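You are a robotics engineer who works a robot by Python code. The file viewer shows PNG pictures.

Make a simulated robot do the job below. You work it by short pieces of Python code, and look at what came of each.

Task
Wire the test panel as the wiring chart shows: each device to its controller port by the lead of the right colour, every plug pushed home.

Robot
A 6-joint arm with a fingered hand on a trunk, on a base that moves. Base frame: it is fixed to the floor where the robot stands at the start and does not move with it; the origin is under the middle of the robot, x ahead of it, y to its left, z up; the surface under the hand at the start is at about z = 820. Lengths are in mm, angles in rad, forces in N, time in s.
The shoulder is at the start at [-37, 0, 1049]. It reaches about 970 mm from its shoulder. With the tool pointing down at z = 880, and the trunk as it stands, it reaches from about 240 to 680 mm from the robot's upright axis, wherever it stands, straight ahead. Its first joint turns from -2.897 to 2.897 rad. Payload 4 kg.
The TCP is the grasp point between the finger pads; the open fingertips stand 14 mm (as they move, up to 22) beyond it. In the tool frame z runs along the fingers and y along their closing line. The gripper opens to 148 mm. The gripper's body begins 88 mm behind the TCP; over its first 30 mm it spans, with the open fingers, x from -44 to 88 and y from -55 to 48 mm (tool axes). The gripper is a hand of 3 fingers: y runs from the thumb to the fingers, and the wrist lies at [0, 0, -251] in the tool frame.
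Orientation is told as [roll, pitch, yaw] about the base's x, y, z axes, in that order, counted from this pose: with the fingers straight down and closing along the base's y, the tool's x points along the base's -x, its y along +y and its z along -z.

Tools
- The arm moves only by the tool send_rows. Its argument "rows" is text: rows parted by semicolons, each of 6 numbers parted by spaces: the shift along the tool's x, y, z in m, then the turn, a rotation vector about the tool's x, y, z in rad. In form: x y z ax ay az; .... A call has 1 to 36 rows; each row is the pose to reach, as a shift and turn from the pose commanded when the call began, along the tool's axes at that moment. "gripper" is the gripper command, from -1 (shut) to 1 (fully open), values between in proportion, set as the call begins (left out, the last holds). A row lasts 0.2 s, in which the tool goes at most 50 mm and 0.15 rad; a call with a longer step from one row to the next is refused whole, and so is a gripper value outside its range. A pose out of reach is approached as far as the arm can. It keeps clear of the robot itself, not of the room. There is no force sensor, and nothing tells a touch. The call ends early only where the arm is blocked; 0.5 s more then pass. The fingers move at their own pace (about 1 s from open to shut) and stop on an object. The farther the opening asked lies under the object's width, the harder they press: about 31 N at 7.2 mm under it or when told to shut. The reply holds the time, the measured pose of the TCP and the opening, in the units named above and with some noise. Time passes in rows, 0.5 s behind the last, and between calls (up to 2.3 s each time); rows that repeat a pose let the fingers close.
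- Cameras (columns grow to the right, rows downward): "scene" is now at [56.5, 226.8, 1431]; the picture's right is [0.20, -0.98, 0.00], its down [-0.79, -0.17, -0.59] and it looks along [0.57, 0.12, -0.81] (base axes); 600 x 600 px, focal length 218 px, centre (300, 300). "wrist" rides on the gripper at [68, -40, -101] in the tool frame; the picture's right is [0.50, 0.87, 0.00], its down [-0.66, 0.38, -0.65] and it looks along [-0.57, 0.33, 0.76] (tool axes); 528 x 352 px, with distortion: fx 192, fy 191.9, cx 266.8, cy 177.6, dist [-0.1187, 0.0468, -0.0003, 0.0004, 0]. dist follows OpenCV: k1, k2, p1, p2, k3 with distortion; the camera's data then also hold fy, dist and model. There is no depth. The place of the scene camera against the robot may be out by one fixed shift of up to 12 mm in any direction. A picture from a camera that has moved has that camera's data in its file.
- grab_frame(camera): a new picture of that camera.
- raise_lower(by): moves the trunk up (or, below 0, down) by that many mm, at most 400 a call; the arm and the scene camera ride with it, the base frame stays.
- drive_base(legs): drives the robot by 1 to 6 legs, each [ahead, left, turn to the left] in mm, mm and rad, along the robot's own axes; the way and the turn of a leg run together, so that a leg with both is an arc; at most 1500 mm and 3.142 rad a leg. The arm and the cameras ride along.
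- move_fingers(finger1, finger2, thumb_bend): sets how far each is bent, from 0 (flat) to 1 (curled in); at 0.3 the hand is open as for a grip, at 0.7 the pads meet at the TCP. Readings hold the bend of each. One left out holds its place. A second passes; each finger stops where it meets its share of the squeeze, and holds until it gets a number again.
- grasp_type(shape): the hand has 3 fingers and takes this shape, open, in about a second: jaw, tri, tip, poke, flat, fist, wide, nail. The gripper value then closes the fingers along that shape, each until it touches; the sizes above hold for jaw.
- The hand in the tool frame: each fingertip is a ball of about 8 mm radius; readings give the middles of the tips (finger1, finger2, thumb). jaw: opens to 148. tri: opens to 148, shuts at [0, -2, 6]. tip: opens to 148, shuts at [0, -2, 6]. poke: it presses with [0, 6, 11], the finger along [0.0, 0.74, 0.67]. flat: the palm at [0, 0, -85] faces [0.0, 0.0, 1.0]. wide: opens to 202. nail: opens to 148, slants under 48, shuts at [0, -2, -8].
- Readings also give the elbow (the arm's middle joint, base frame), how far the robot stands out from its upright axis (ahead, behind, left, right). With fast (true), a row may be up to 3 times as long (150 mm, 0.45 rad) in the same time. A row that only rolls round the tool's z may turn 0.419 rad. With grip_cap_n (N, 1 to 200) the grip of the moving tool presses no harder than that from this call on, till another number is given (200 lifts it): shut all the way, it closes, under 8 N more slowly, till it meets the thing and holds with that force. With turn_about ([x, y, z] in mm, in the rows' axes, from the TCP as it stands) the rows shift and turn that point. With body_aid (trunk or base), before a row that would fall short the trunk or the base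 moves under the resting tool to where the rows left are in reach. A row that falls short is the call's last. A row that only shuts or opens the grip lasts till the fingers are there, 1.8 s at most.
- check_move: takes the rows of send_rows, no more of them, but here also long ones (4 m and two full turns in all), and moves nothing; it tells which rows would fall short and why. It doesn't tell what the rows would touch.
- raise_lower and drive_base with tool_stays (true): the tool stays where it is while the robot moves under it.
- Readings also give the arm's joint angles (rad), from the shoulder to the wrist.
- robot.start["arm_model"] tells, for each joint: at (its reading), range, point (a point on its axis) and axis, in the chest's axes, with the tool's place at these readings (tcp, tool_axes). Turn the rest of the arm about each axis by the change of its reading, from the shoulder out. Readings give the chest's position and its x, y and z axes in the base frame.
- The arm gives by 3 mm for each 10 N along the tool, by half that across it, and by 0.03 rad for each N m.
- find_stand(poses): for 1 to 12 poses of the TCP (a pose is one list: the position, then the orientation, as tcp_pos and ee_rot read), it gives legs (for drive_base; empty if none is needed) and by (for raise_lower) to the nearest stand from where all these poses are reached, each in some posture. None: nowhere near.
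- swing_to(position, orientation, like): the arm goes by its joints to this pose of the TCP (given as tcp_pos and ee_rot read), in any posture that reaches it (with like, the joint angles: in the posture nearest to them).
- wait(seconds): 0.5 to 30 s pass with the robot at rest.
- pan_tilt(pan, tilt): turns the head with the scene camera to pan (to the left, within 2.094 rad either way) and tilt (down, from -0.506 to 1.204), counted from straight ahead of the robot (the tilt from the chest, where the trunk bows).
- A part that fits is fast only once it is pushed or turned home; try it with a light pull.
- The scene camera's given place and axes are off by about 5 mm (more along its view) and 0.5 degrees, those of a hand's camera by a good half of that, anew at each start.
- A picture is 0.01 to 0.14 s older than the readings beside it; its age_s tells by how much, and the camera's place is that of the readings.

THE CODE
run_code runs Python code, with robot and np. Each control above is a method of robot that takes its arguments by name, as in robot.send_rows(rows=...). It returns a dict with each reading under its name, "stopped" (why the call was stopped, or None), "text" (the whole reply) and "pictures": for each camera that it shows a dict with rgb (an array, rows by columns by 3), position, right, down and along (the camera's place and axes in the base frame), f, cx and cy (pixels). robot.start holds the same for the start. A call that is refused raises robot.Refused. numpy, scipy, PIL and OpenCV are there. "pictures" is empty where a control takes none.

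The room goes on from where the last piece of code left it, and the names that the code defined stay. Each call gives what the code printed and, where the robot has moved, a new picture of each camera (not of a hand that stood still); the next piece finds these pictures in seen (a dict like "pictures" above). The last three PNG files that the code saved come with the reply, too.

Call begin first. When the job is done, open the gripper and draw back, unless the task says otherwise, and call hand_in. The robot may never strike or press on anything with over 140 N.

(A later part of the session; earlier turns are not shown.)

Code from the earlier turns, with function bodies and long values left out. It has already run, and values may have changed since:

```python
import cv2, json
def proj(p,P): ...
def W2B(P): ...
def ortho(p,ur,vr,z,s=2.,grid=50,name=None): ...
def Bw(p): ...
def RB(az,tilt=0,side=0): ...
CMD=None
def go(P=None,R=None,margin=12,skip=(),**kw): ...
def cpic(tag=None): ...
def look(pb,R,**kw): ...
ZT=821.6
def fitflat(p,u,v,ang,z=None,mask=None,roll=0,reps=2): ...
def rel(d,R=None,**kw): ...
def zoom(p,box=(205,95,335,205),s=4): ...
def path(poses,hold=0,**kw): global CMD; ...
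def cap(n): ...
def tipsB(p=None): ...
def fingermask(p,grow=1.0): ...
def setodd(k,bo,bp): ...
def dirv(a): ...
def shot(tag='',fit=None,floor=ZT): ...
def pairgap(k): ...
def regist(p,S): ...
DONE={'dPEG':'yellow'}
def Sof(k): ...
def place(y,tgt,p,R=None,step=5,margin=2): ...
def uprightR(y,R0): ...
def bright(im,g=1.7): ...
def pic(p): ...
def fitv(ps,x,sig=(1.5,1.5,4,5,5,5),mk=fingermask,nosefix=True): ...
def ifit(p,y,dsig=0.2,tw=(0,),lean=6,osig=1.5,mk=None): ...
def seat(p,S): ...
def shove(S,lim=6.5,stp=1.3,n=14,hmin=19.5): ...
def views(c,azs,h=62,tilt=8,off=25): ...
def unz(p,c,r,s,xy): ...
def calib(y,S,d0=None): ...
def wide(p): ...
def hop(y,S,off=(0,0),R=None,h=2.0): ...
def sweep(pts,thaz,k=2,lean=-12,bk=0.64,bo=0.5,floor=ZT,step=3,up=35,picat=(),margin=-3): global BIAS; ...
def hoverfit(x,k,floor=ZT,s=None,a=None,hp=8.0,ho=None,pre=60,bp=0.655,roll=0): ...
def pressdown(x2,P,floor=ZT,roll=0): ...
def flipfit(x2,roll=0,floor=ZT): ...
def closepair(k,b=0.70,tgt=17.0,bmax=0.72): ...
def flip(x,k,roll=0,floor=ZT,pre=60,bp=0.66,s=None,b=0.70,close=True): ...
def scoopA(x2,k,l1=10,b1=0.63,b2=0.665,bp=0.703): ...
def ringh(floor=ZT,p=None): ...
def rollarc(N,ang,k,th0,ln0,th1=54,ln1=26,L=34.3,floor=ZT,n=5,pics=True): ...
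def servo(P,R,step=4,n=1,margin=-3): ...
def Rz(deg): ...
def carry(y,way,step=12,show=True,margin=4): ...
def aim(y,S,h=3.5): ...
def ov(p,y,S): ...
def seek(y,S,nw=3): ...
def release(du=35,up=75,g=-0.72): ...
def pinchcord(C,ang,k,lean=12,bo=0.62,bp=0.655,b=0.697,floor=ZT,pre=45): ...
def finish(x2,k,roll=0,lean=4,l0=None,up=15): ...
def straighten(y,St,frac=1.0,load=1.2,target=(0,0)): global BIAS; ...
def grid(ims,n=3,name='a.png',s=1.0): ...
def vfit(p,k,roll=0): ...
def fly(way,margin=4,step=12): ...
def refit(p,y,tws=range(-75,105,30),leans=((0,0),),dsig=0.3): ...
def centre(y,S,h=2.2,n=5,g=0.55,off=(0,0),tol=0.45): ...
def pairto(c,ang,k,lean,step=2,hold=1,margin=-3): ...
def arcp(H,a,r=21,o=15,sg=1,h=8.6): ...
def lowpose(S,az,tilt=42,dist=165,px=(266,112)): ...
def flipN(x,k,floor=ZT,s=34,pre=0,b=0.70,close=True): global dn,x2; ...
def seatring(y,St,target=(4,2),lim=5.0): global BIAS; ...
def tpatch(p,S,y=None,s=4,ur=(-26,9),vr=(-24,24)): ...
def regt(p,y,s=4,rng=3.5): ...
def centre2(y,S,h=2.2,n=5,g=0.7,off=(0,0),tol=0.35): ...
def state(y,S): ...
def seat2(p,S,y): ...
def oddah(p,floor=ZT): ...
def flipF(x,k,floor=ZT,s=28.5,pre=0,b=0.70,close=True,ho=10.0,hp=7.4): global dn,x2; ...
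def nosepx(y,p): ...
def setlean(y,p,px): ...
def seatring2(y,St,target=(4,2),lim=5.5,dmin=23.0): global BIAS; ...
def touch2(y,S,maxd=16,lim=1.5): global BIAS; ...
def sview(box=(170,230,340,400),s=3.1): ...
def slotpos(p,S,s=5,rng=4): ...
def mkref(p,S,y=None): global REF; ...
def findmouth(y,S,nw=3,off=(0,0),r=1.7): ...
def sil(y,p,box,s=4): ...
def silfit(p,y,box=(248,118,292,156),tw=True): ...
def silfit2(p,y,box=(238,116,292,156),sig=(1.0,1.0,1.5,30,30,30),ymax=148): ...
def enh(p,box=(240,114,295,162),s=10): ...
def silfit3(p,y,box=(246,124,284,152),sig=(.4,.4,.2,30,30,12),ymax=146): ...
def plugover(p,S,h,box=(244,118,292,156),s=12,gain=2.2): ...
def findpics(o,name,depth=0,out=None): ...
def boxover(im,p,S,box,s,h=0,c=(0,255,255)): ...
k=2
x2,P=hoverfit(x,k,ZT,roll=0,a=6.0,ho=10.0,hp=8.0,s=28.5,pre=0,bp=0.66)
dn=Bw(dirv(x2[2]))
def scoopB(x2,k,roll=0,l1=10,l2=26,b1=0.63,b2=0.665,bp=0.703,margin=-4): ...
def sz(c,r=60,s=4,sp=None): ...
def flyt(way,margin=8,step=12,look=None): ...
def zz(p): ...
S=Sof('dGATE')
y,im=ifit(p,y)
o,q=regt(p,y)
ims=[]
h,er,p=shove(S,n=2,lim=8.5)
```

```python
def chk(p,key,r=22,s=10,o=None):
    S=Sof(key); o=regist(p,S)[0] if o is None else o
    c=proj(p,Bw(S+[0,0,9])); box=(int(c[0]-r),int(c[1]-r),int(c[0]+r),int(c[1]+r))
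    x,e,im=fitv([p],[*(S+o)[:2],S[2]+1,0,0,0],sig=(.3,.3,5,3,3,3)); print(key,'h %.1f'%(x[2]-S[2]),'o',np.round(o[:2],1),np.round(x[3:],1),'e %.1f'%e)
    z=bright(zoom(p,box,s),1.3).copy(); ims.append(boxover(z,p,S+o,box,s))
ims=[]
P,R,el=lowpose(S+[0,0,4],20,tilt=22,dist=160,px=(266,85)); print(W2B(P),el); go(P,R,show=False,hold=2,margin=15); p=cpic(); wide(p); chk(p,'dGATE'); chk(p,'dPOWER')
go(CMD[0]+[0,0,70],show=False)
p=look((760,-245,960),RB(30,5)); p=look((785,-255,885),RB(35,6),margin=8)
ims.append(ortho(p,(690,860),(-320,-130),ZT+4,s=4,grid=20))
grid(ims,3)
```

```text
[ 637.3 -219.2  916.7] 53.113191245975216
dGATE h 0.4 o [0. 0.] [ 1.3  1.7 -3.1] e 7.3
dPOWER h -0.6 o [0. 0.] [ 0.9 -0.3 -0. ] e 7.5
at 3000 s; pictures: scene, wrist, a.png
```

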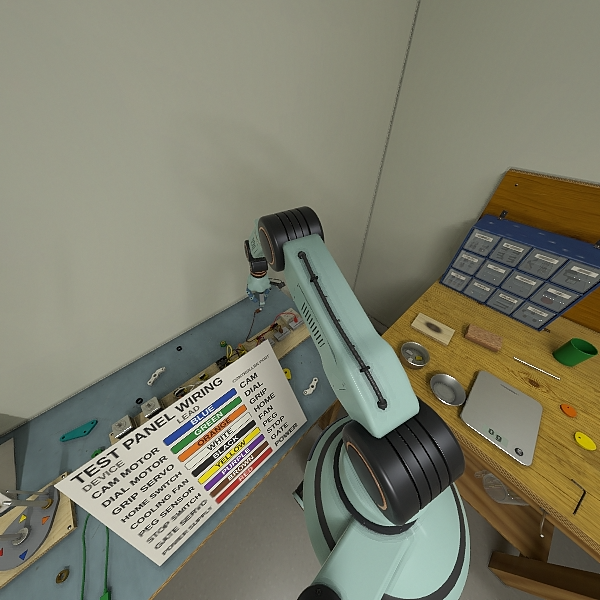

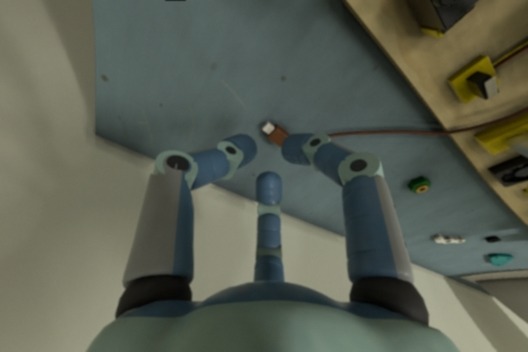

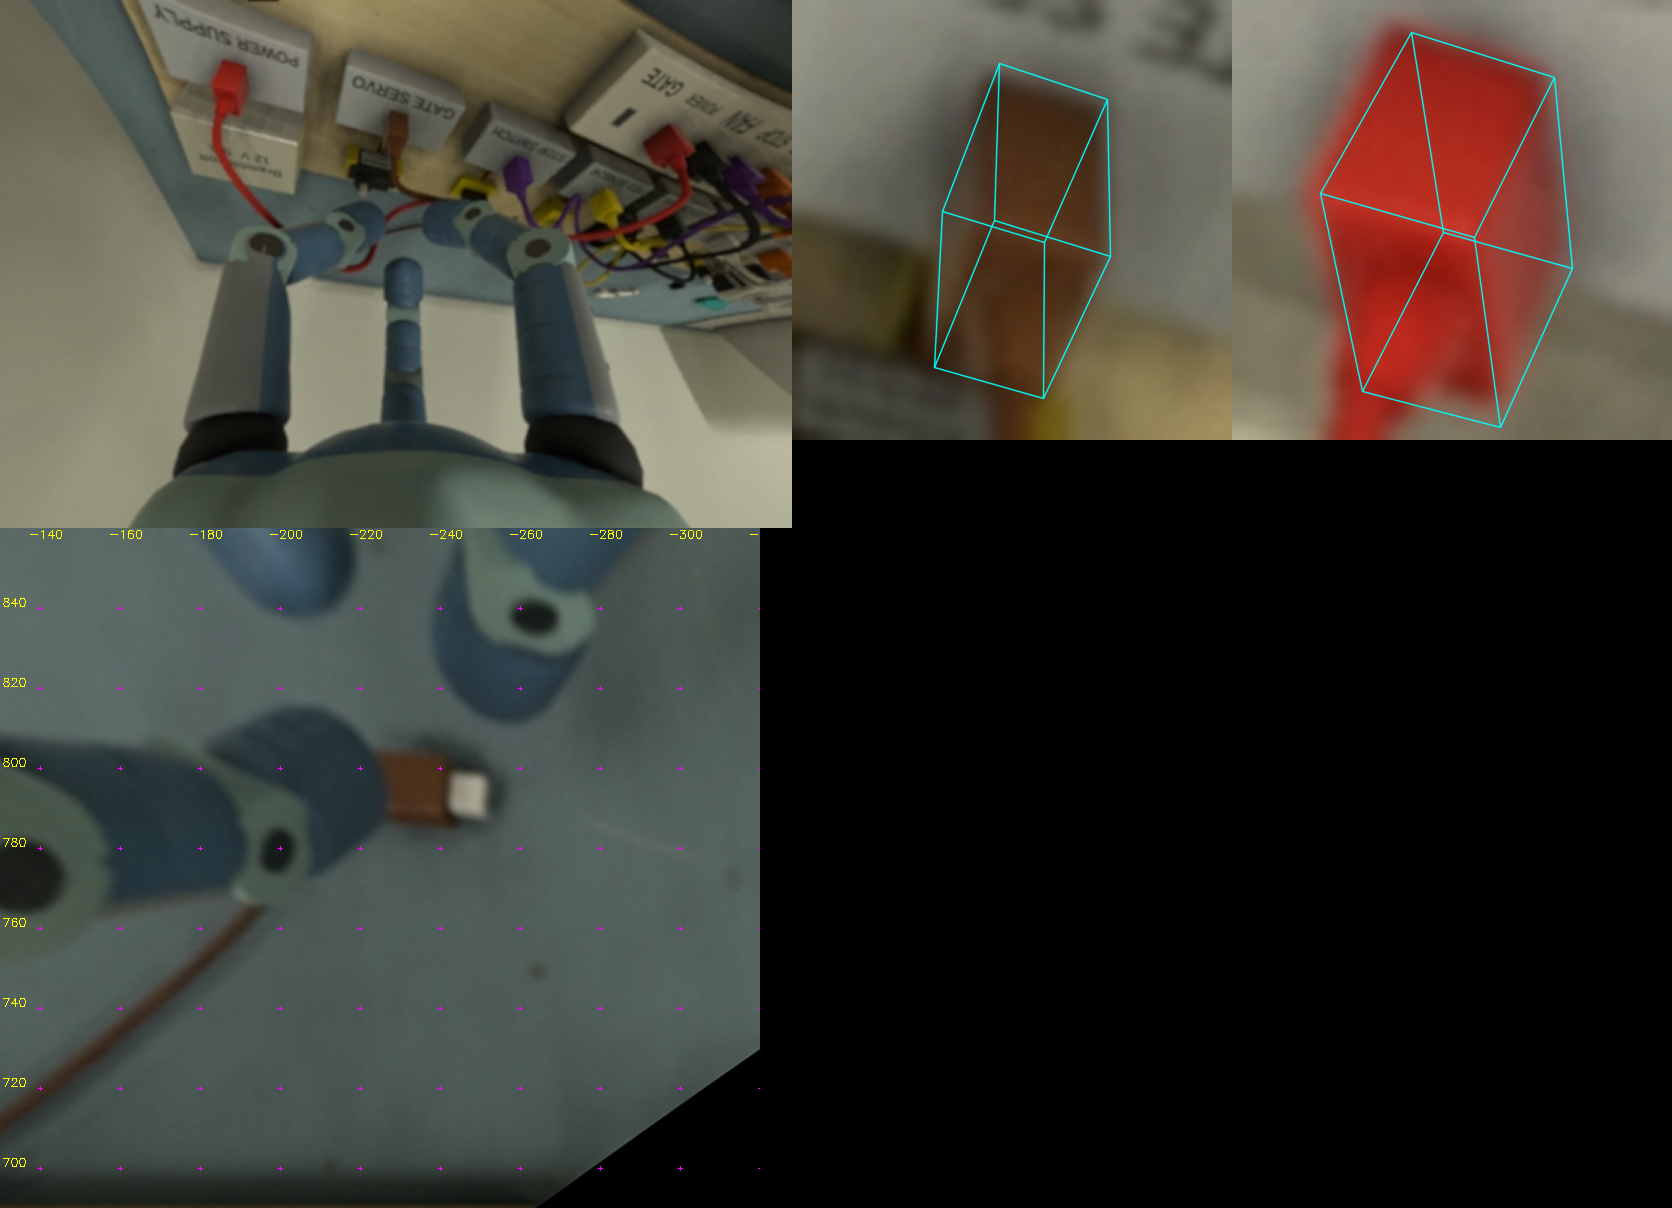

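```python
ims=[]
p=look((805,-205,885),RB(35,6),margin=8)
ims.append(ortho(p,(730,830),(-270,-150),ZT+3,s=6,grid=20))
x,e,im=fitflat(p,794,-241,268,mask=fingermask(p),reps=3); print(x,e); ims.append(cv2.resize(im[:,:im.shape[1]//2],(500,450)))
grid(ims,2)
```

```text
[ 793.  -243.6  265.2] 5.5879377241800015
at 3001 s; pictures: scene, wrist, a.png
```

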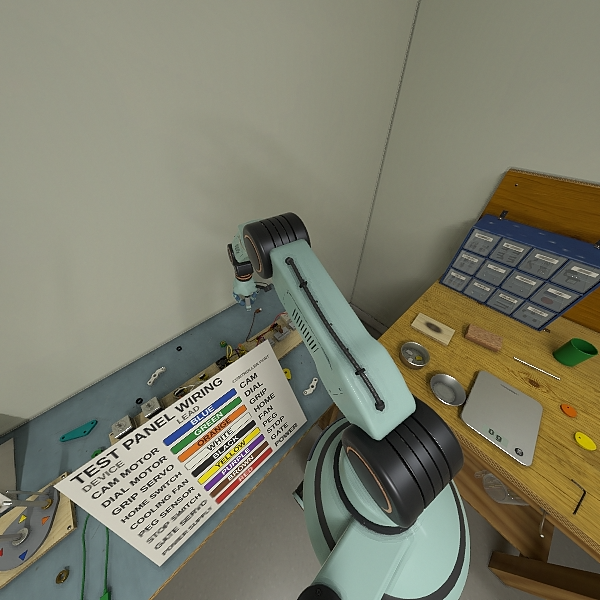

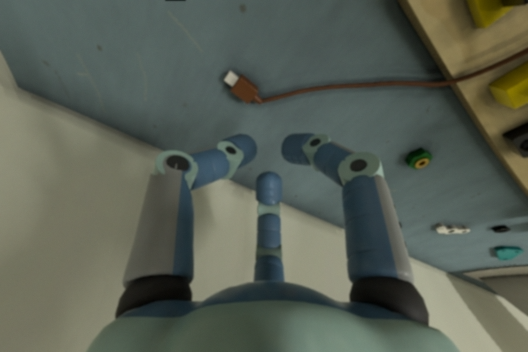

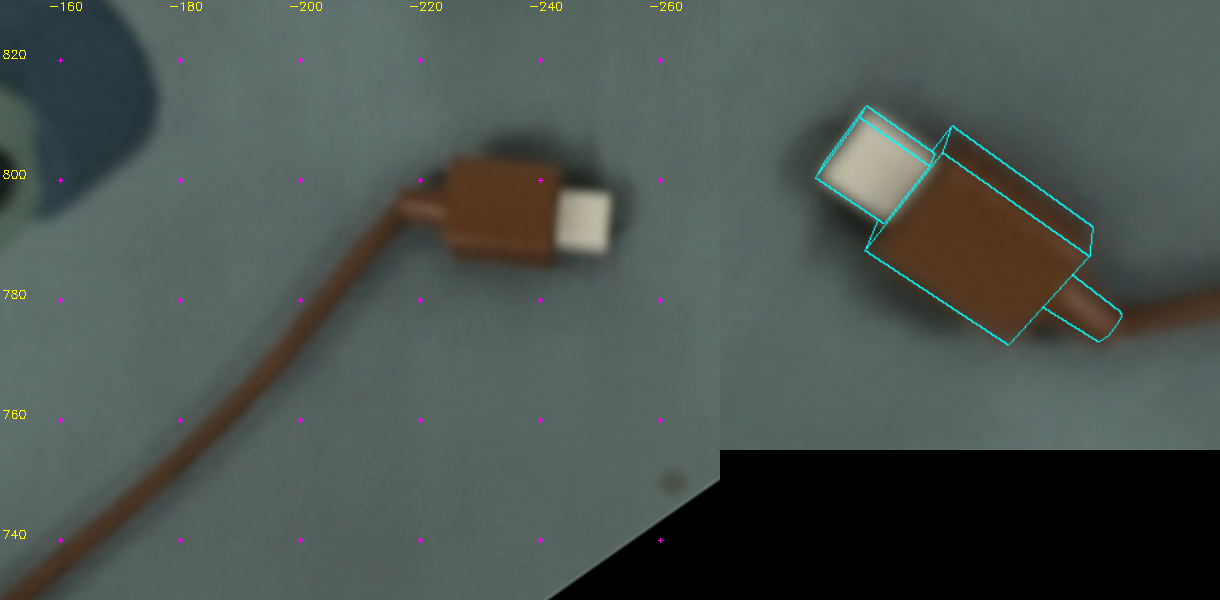

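```python
ims=[]
H=np.array([796,-217.])
sweep([arcp(H,a,r=20,o=o_,sg=1) for a,o_ in [(263,20),(265,15),(280,15),(295,15),(310,15),(322,15)]],275,k=2,picat=(3,5))
p=look((815,-200,885),RB(60,6),margin=8)
ims.append(ortho(p,(740,850),(-270,-150),ZT+3,s=5,grid=20))
grid(ims,4,s=0.95)
```

```text
tip [ 773.  -234.5    9.1]
tip [ 790.1 -241.1    8.7]
tip [ 801.9 -240.4    9.5]
at 3012 s; pictures: scene, wrist, a.png
```

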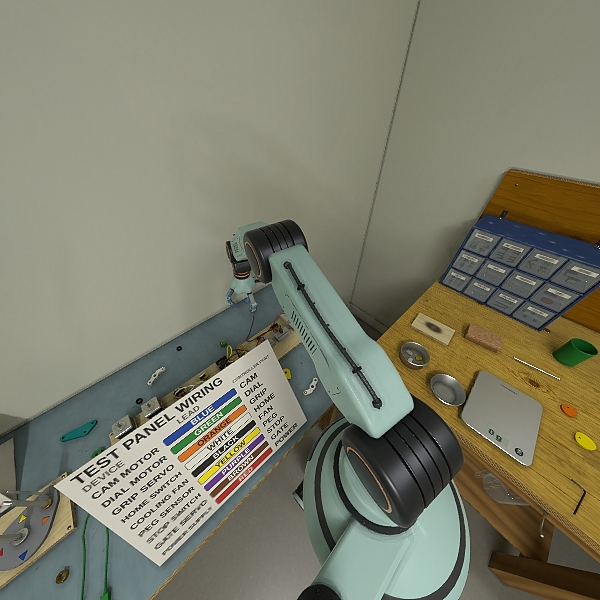

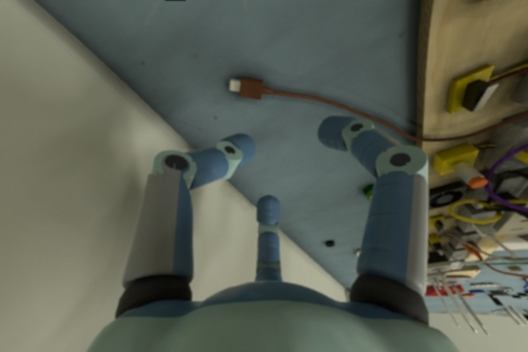

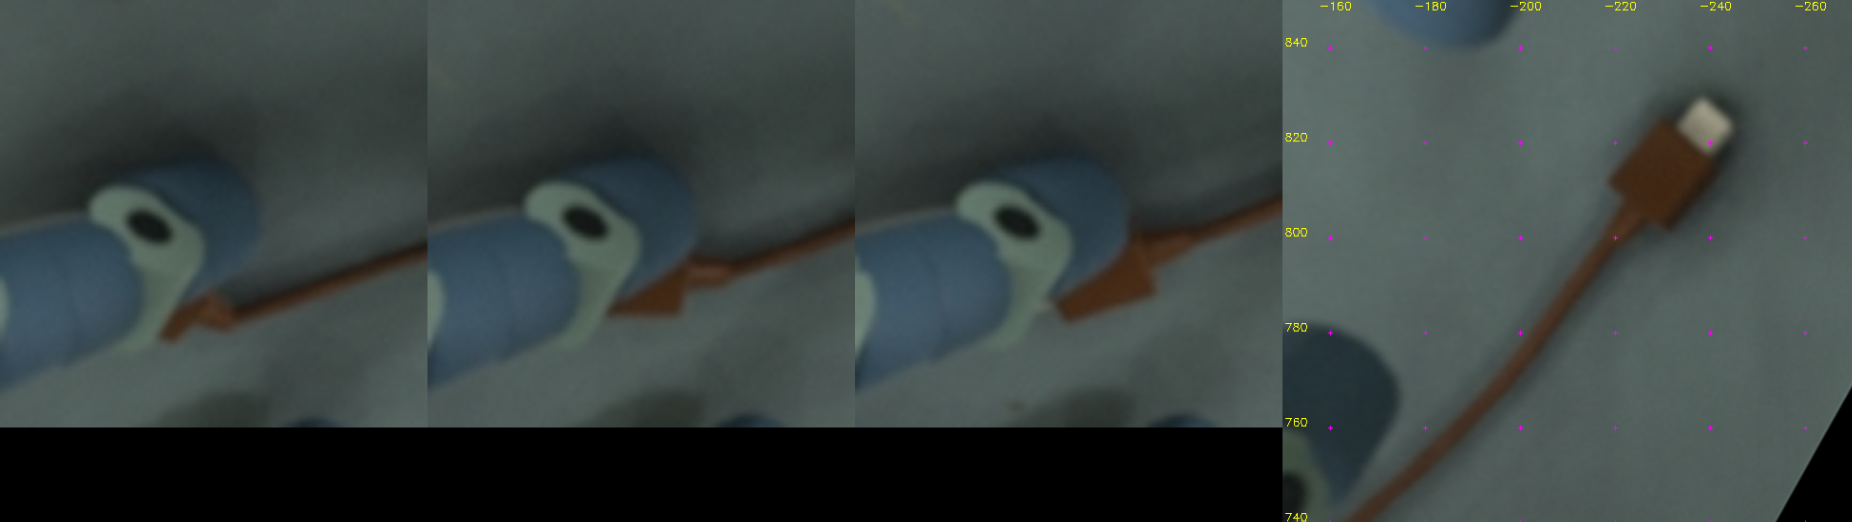

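```python
def flipG(x,k,floor=ZT,s=28.5,pre=50,ho=9.8,hp=8.5,close=True):
    global x2,dn
    x2,P=hoverfit(x,k,floor,roll=0,a=6.0,ho=ho,hp=hp,s=s,pre=pre,bp=0.66)
    dn=Bw(dirv(x2[2])); R=CMD[1]; cap(10); E=[]
    for i in range(2):
        p=cpic(); T=tipsB(p); E.append(np.array([*x2[:2],floor])+dirv(x2[2])*5.7+[0,0,13.6]-T[k]); rel([0,0,0],hold=1,show=False) if i==0 else None
    e=np.mean(E,0); e[:2]*=0.6; P0=CMD[0]+Bw(e)
    path([(P0+dn*f-np.array([0,0,g]),R) for f,g in [(0,0),(0.4,1.3),(1.0,2.5),(1.6,3.6),(1.8,4.3)]],hold=2); p=shot('s',fit=[*x2[:2],0,x2[2]],floor=floor); print(oddah(p,floor))
    hpair=np.delete(tipsB(p)[:,2],k).mean()-floor
    if hpair>9.3: rel([0,0,8.5-hpair],hold=2,show=False); p=shot('s2',fit=[*x2[:2],0,x2[2]],floor=floor); print(oddah(p,floor))
    if close:
        setodd(k,None,0.68); p=shot('68 gap %s'%pairgap(k),fit=[*x2[:2],0,x2[2]],floor=floor)
        setodd(k,None,0.70); p=shot('70 gap %s'%pairgap(k),fit=[*x2[:2],0,x2[2]],floor=floor)
    return x2
ims=[]
x,e,im=fitflat(p,820,-236,319,mask=fingermask(p),reps=3); print(x,e)
x2=flipG(x,k)
grid(ims,3)
```

```text
[ 819.6 -237.   320.7] 4.624506576022648
fit [ 819.4 -236.   320.4] 5.1
s [ 8.6  9.1 10.2] [0.66, 0.66, 0.59] [ 819.2 -235.2  826.1  328.1   22.2    3.4]
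[ 7.6  0.  10.2]
68 gap 21.2 [8.  9.2 9.7] [0.68, 0.68, 0.58] [ 819.4 -236.1  825.9  310.9    3.5    1.9]
70 gap 15.2 [8.6 8.  8.8] [0.7, 0.7, 0.59] [ 818.7 -234.4  825.8  315.5   26.7    3.7]
at 3023 s; pictures: scene, wrist, a.png
```

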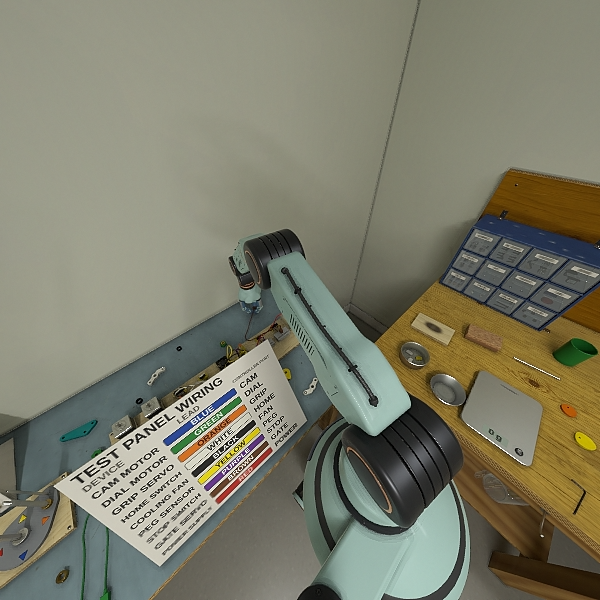

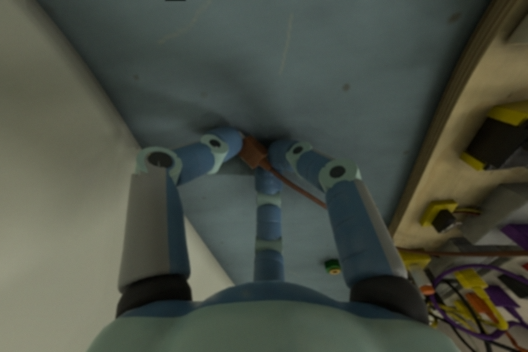

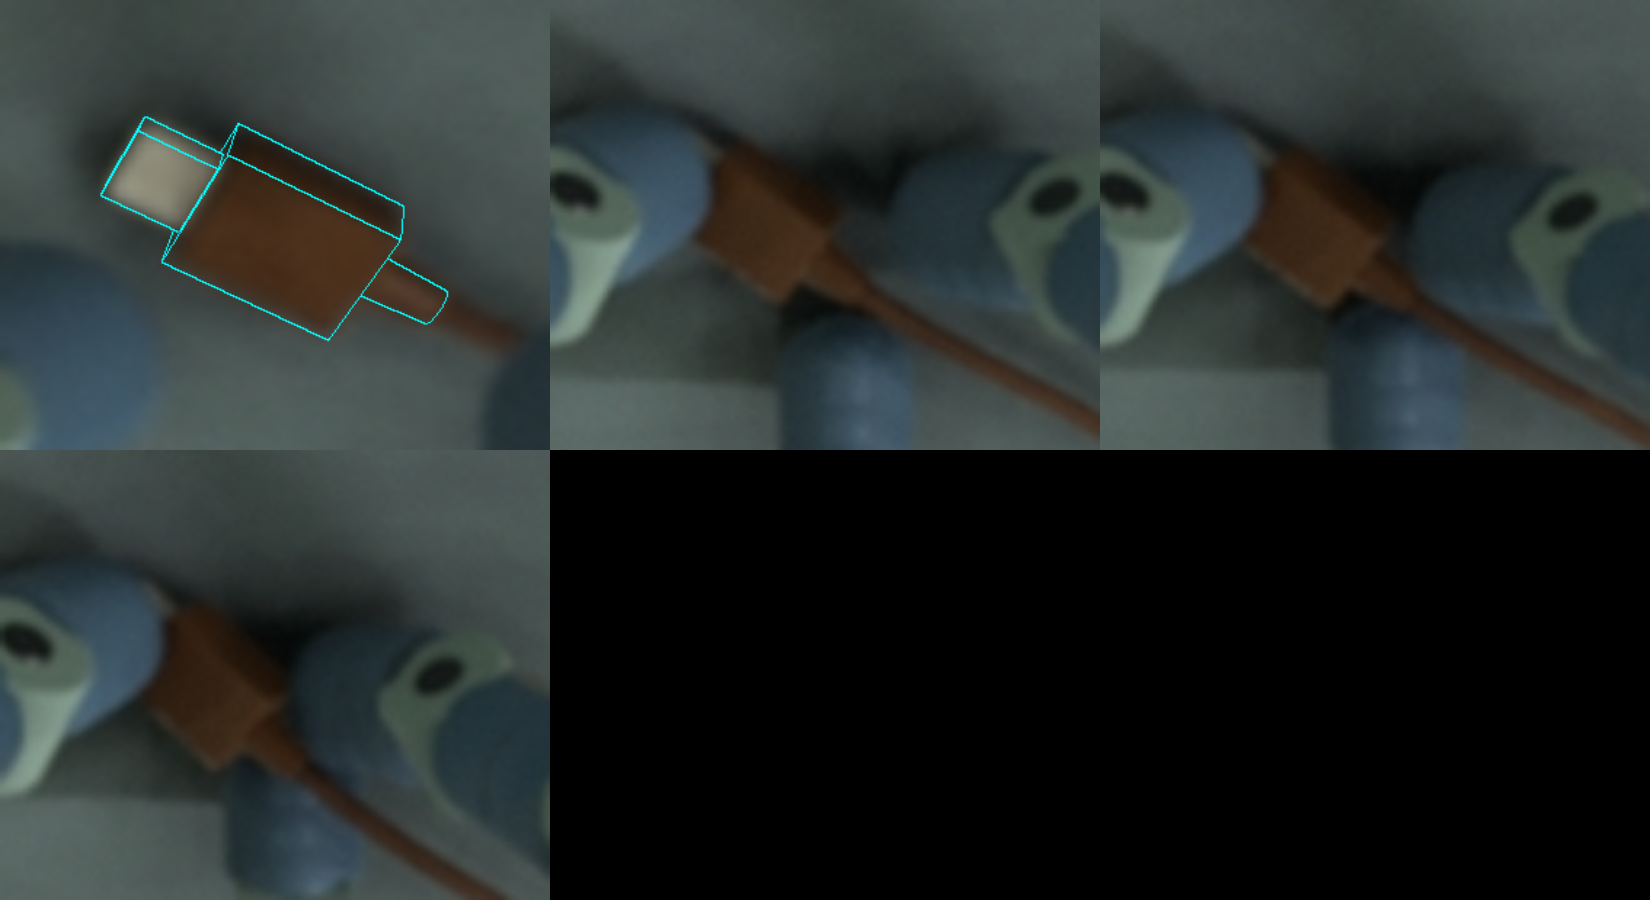

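```python
ims=[]
scoopB(x2,k,roll=0,bp=0.70)
grid(ims,2)
```

```text
pair 0.7 15.2
10 gap 15.2 [11.2 11.1 18. ] [0.7, 0.7, 0.57] 
26 [13.8 13.6 29.7] [0.7, 0.7, 0.57] 
a gap 15.0 [20.2 20.  31.1] [0.7, 0.7, 0.63] 
a2 gap 13.5 [27.9 26.4 35.8] [0.71, 0.7, 0.65]
at 3031 s; pictures: scene, wrist, a.png
```

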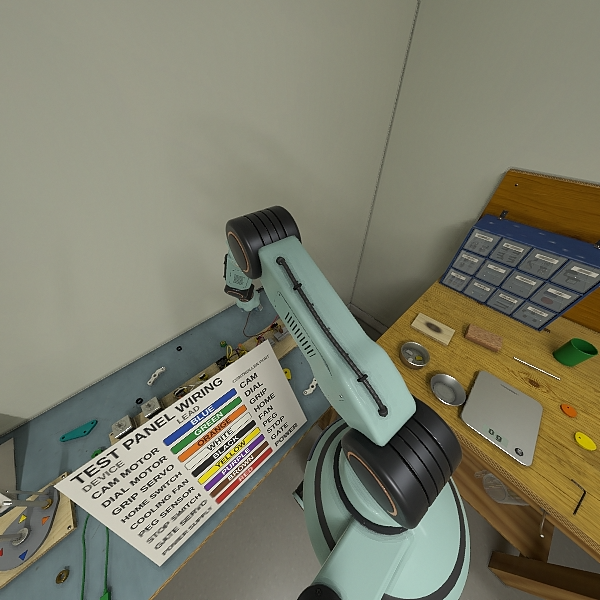

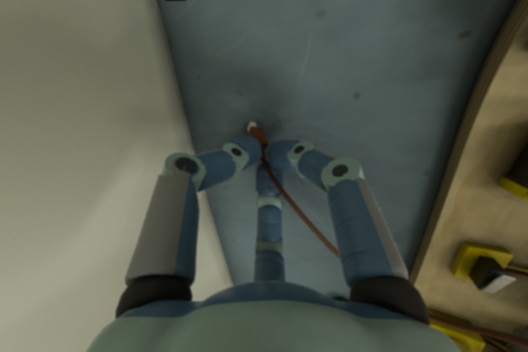

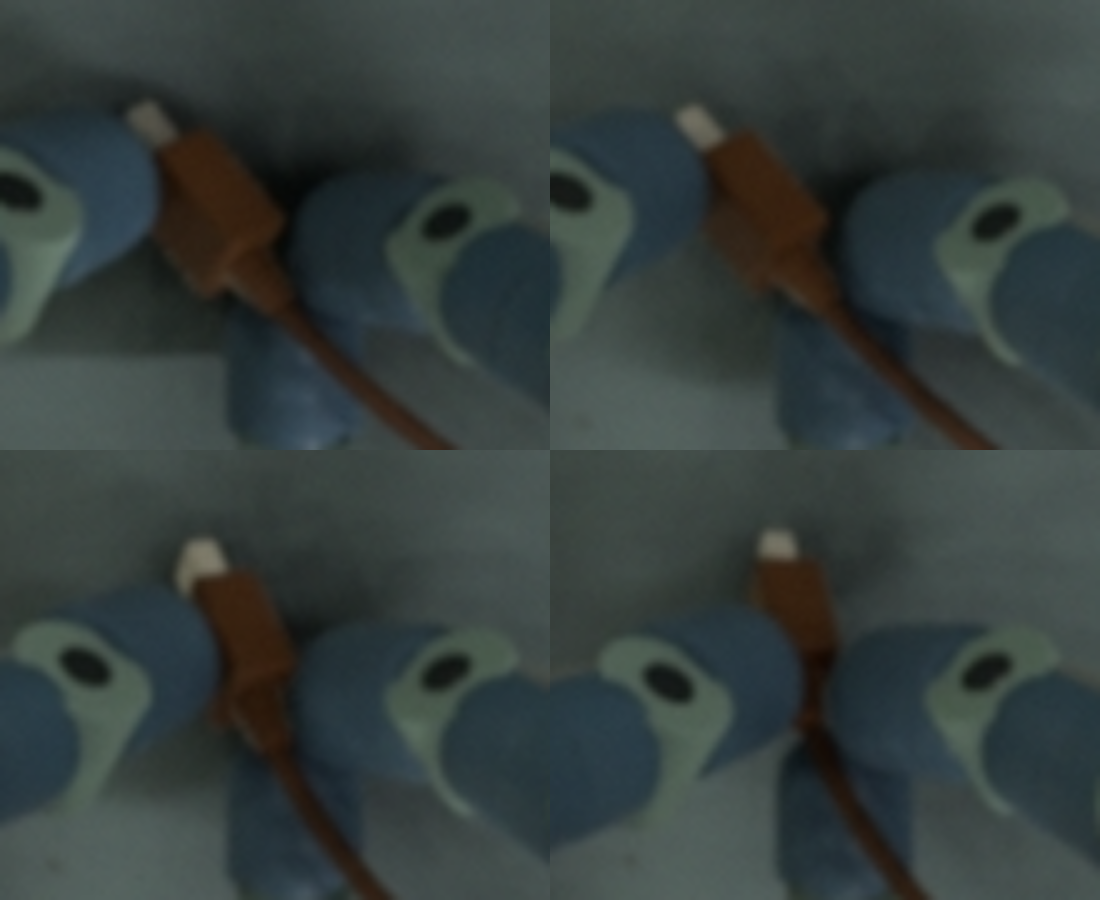

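```python
ims=[]
rel([0,0,4],step=2,show=False); setodd(k,0.68,None); shot('68')
y,p=finish(x2,k,roll=0,lean=0,up=15)
y=refit(p,[0,0,27,12,-18,0],tws=(-50,-25,0,25,50),leans=((0,0),(10,-5)),dsig=2)
grid(ims,4,s=0.85)
```

```text
68 [29.4 28.9 36.6] [0.7, 0.7, 0.68] 
c [30.2 28.6 35.1] [0.69, 0.69, 0.69] 
held [60.1 60.1 60.3] [0.71, 0.7, 0.68] 
(np.float64(2.8), [-0.5, -1.3, 28.4, -1.1, -13.2, 5.1])
(np.float64(2.9), [-0.5, -1.1, 28.2, -0.9, -13.9, 5.4])
(np.float64(2.9), [-0.2, -1.6, 27.7, -1.1, -13.4, 6.0])
(np.float64(2.9), [-0.3, -1.6, 28.3, -1.4, -12.7, 5.7])
(array([ 814.1, -230.2,  844.9]), 'lean u,v', array([10.8, -7.8]), 'yaw', np.float64(45.5))
(np.float64(2.8), [-0.2, -1.6, 27.8, -1.1, -13.4, 5.2])
(np.float64(2.9), [-1.0, -1.2, 27.4, 1.0, -14.7, 6.0])
(np.float64(2.9), [-0.8, -1.2, 27.1, 1.0, -15.0, 5.8])
(np.float64(2.9), [-0.7, -1.1, 27.2, 0.7, -15.3, 6.2])
(array([ 814.1, -230.5,  845.6]), 'lean u,v', array([11. , -7.9]), 'yaw', np.float64(45.4))
at 3039 s; pictures: scene, wrist, a.png
```

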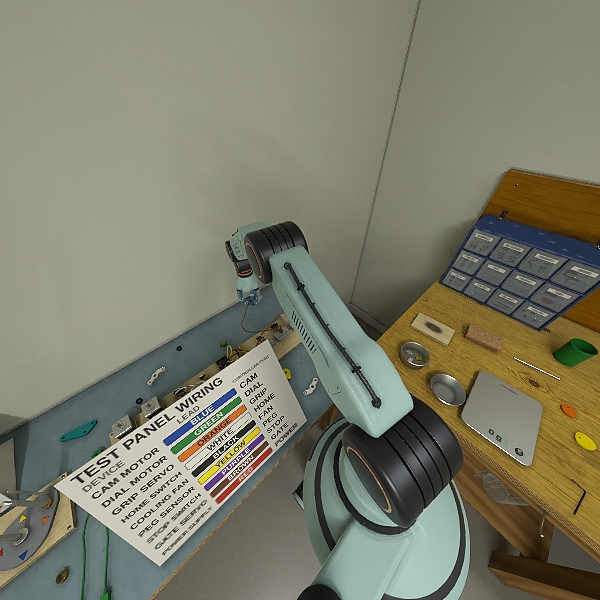

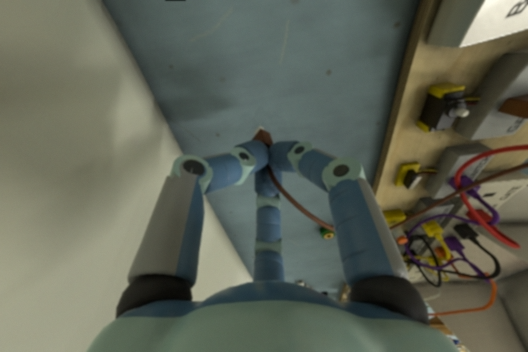

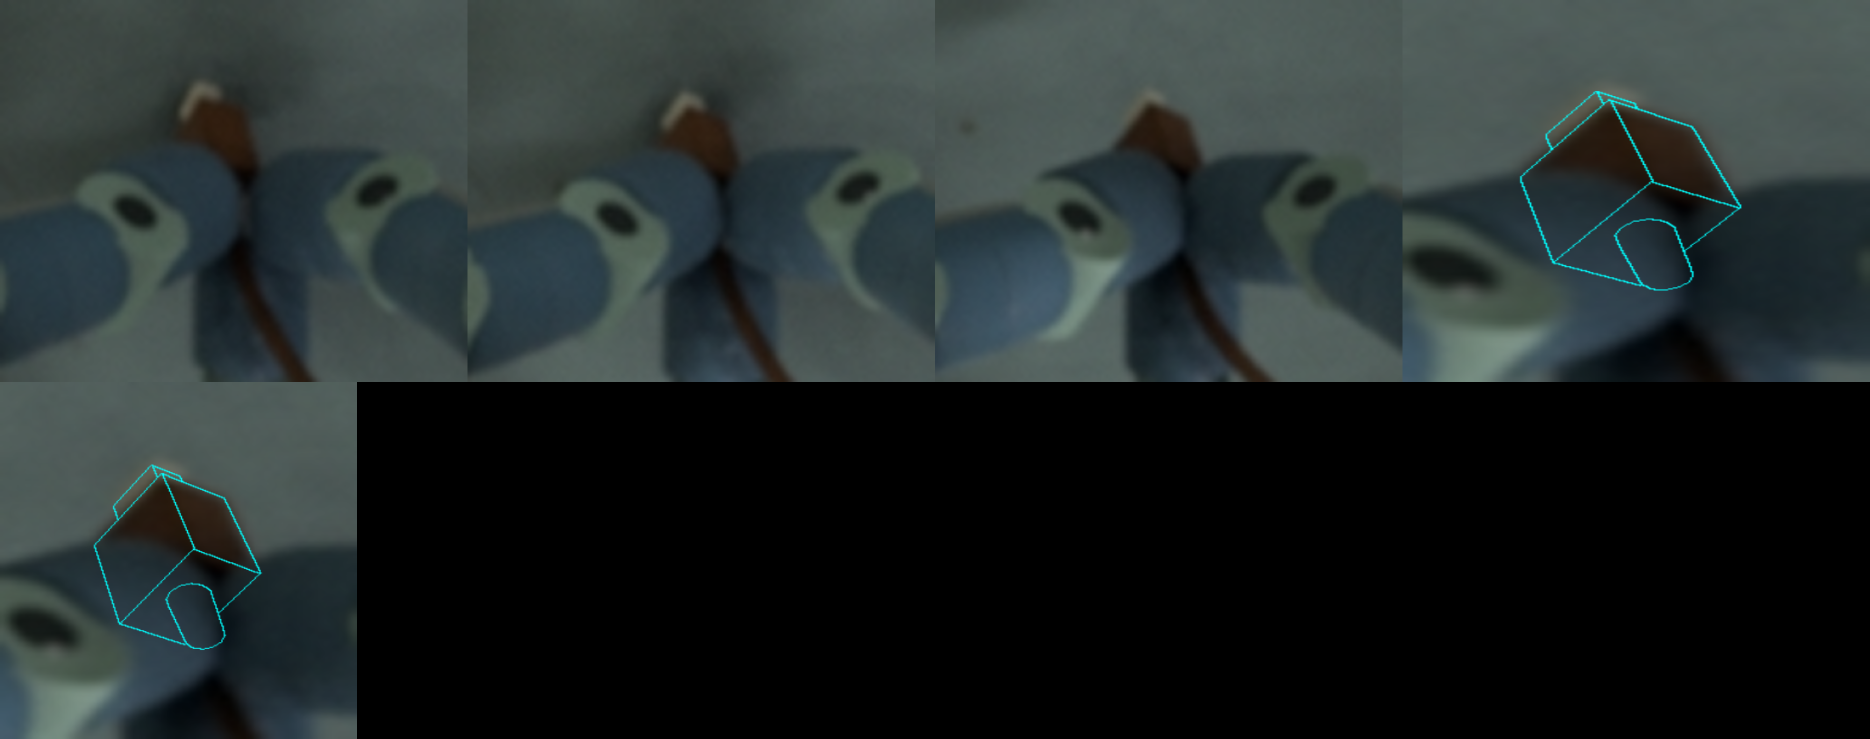

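```python
ims=[]
p=fly([((790,-220,880),36)]); ims=[]
y,im=ifit(p,y,lean=10)
St=np.array([780,-215,ZT])
p=place(y,St+[0,0,8],p,uprightR(y,CMD[1])); y,im=ifit(p,y,dsig=0.5); ov(p,y,St)
y=touch2(y,St); p=cpic(); y,im=ifit(p,y); ov(p,y,St)
y,p=seatring(y,St,target=(4,4),lim=5.5); ov(p,y,St)
grid(ims,4,s=0.9)
```

```text
fit [ -0.2  -2.1  27.8  -1.  -12.3   3.5] 3.2 [ 790.6 -226.7  844.5] lean u,v [  2.4 -12. ] yaw 2.8
fit [ -0.2  -2.3  27.9  -1.  -12.    3.1] 2.5 [ 781.7 -215.3  828.9] lean u,v [0.  0.2] yaw 3.1
touch [(np.float64(6.2), np.float64(0.3)), (np.float64(5.2), np.float64(0.7)), (np.float64(4.2), np.float64(1.1)), (np.float64(2.1), np.float64(0.3)), (np.float64(1.4), np.float64(1.0)), (np.float64(0.4), np.float64(1.5)), (np.float64(-1.8), np.float64(0.7)), (np.float64(-2.2), np.float64(1.7))] d 26.2
fit [ -0.1  -2.6  26.3   0.1 -12.6   3.3] 3.0 [ 780.4 -215.1  826. ] lean u,v [-1.  -0.5] yaw 2.9
fit [  0.   -2.8  26.3  -0.3 -12.1   4. ] 3.0 [ 779.9 -214.8  827.3] lean u,v [0.4 0.4] yaw 2.3
fit [ 0.1 -2.9 26.3  3.5  2.6  5.7] 3.2 [ 780.7 -216.7  822. ] lean u,v [ 0.7 -1. ] yaw 1.2
[(np.float64(0.5), np.float64(3.3)), (np.float64(-0.1), np.float64(4.0)), (np.float64(0.2), np.float64(5.6))]
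fit [ 0.4 -2.5 27.3 -1.1 -4.1  9.1] 2.8 [ 782.8 -219.9  828.6] lean u,v [ 5.9 -7.1] yaw -2.1
at 3055 s; pictures: scene, wrist, a.png
```

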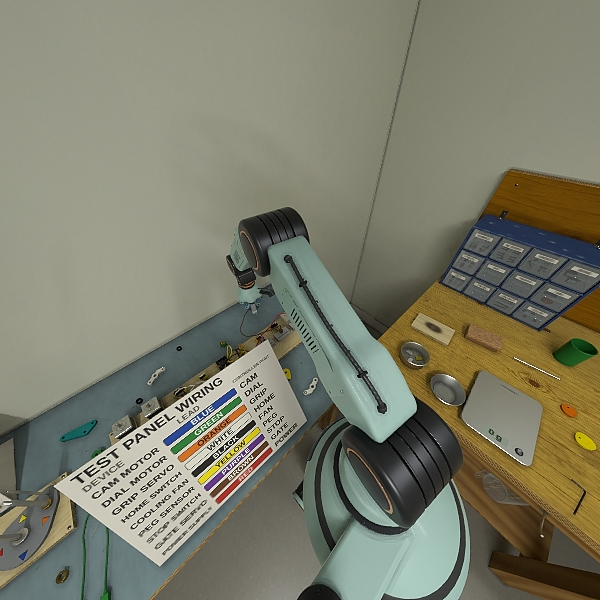

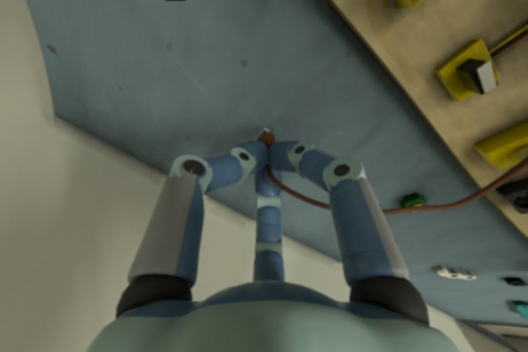

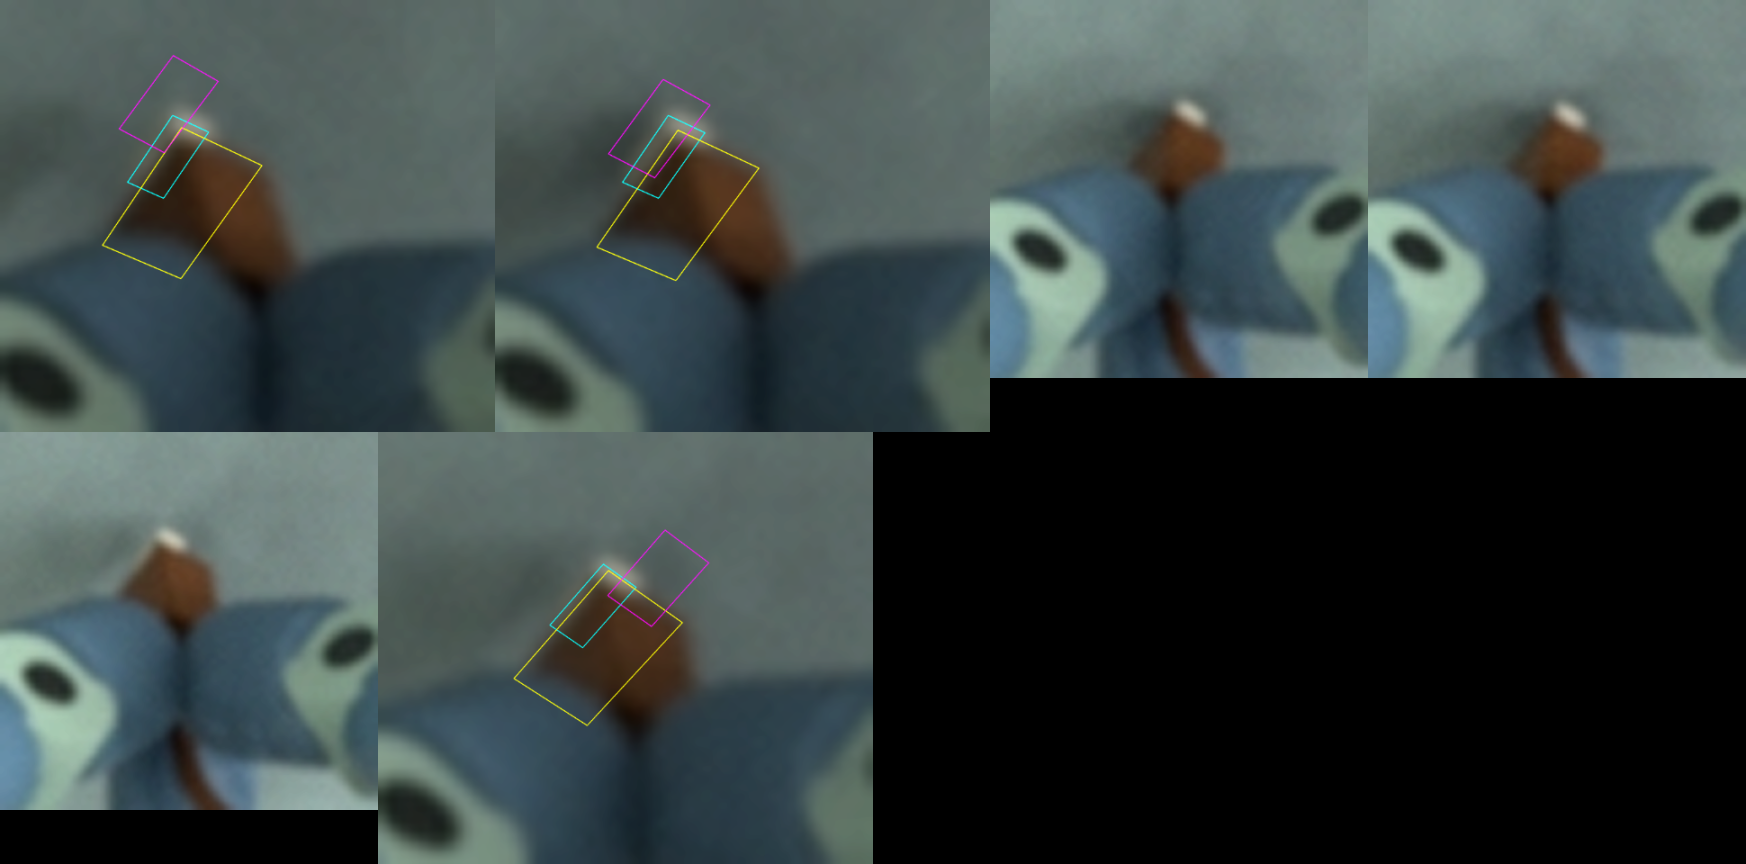

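```python
ims=[]
S=Sof('cGATE')
p=fly([((770,-215,950),36),((670,-190,985),36),((590,-150,975),36),((570,-135,935),36)])
grid(ims,2)
```

```text
at 3063 s; pictures: scene, wrist, a.png
```

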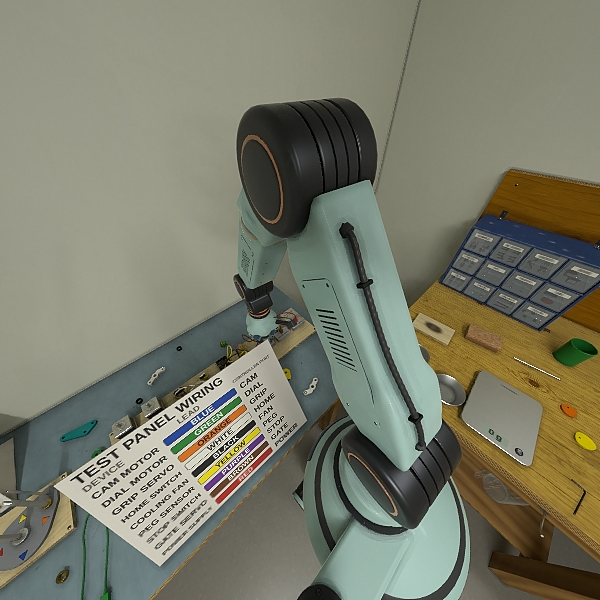

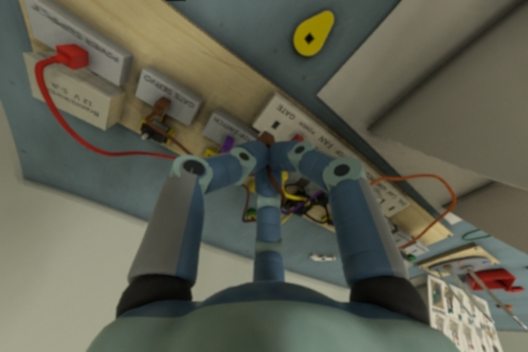

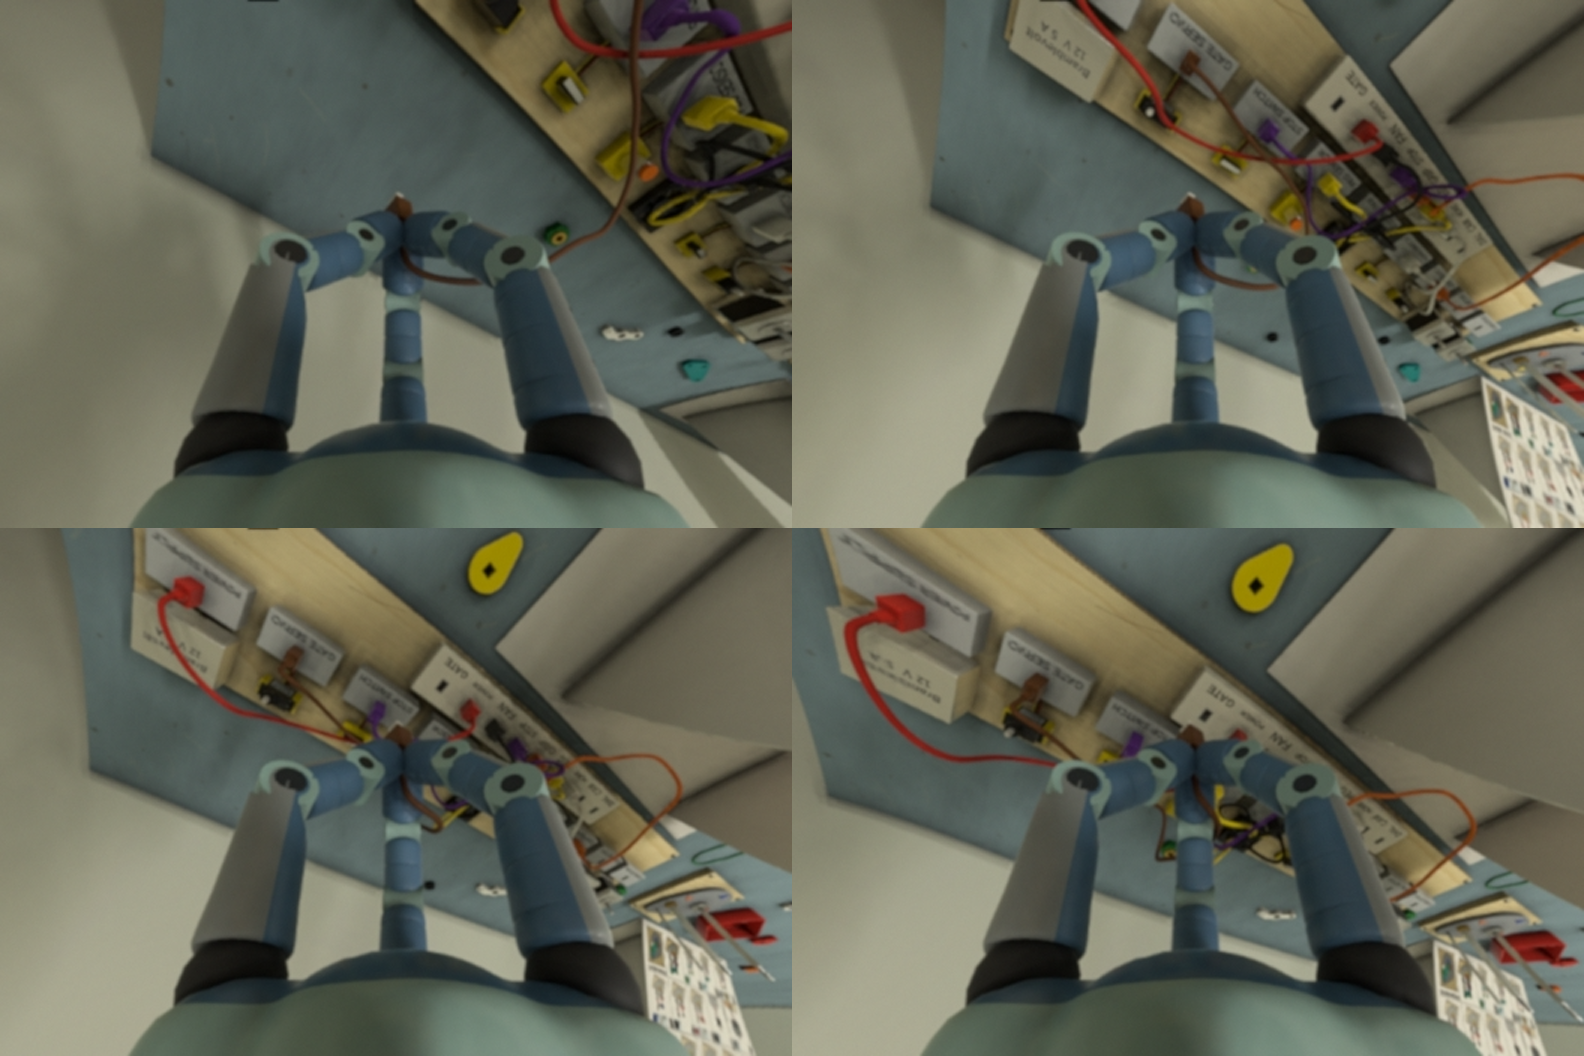

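```python
ims=[]
y,im=ifit(p,y,lean=10,tw=(0,-15,15))
p=place(y,S+[0,-8,25],p,margin=5); y,im=ifit(p,y); wide(p)
p=place(y,S+[2,-12,10],p,margin=5); y,im=ifit(p,y); ov(p,y,S); mkref(p,S,y); ims.append(cv2.resize(im[:,:im.shape[1]//2],(480,480)))
grid(ims,3)
```

```text
fit [ 0.  -2.3 27.3 -2.2 -3.8  9.4] 5.4 [ 572.1 -137.2  898.9] lean u,v [ 2.4 -3.6] yaw -3.3
fit [ 0.1 -1.9 27.2 -2.  -7.1 12.6] 11.5 [ 573.9 -130.1  878.8] lean u,v [ 0.4 -3.5] yaw -3.3
fit [ 0.2 -2.1 27.2  2.1 -5.5 -1.8] 10.2 [ 572.  -129.9  862.3] lean u,v [-4.1  0.6] yaw 14.5
ref slot [-0.2  0.4  0. ] 0.51
at 3066 s; pictures: scene, wrist, a.png
```

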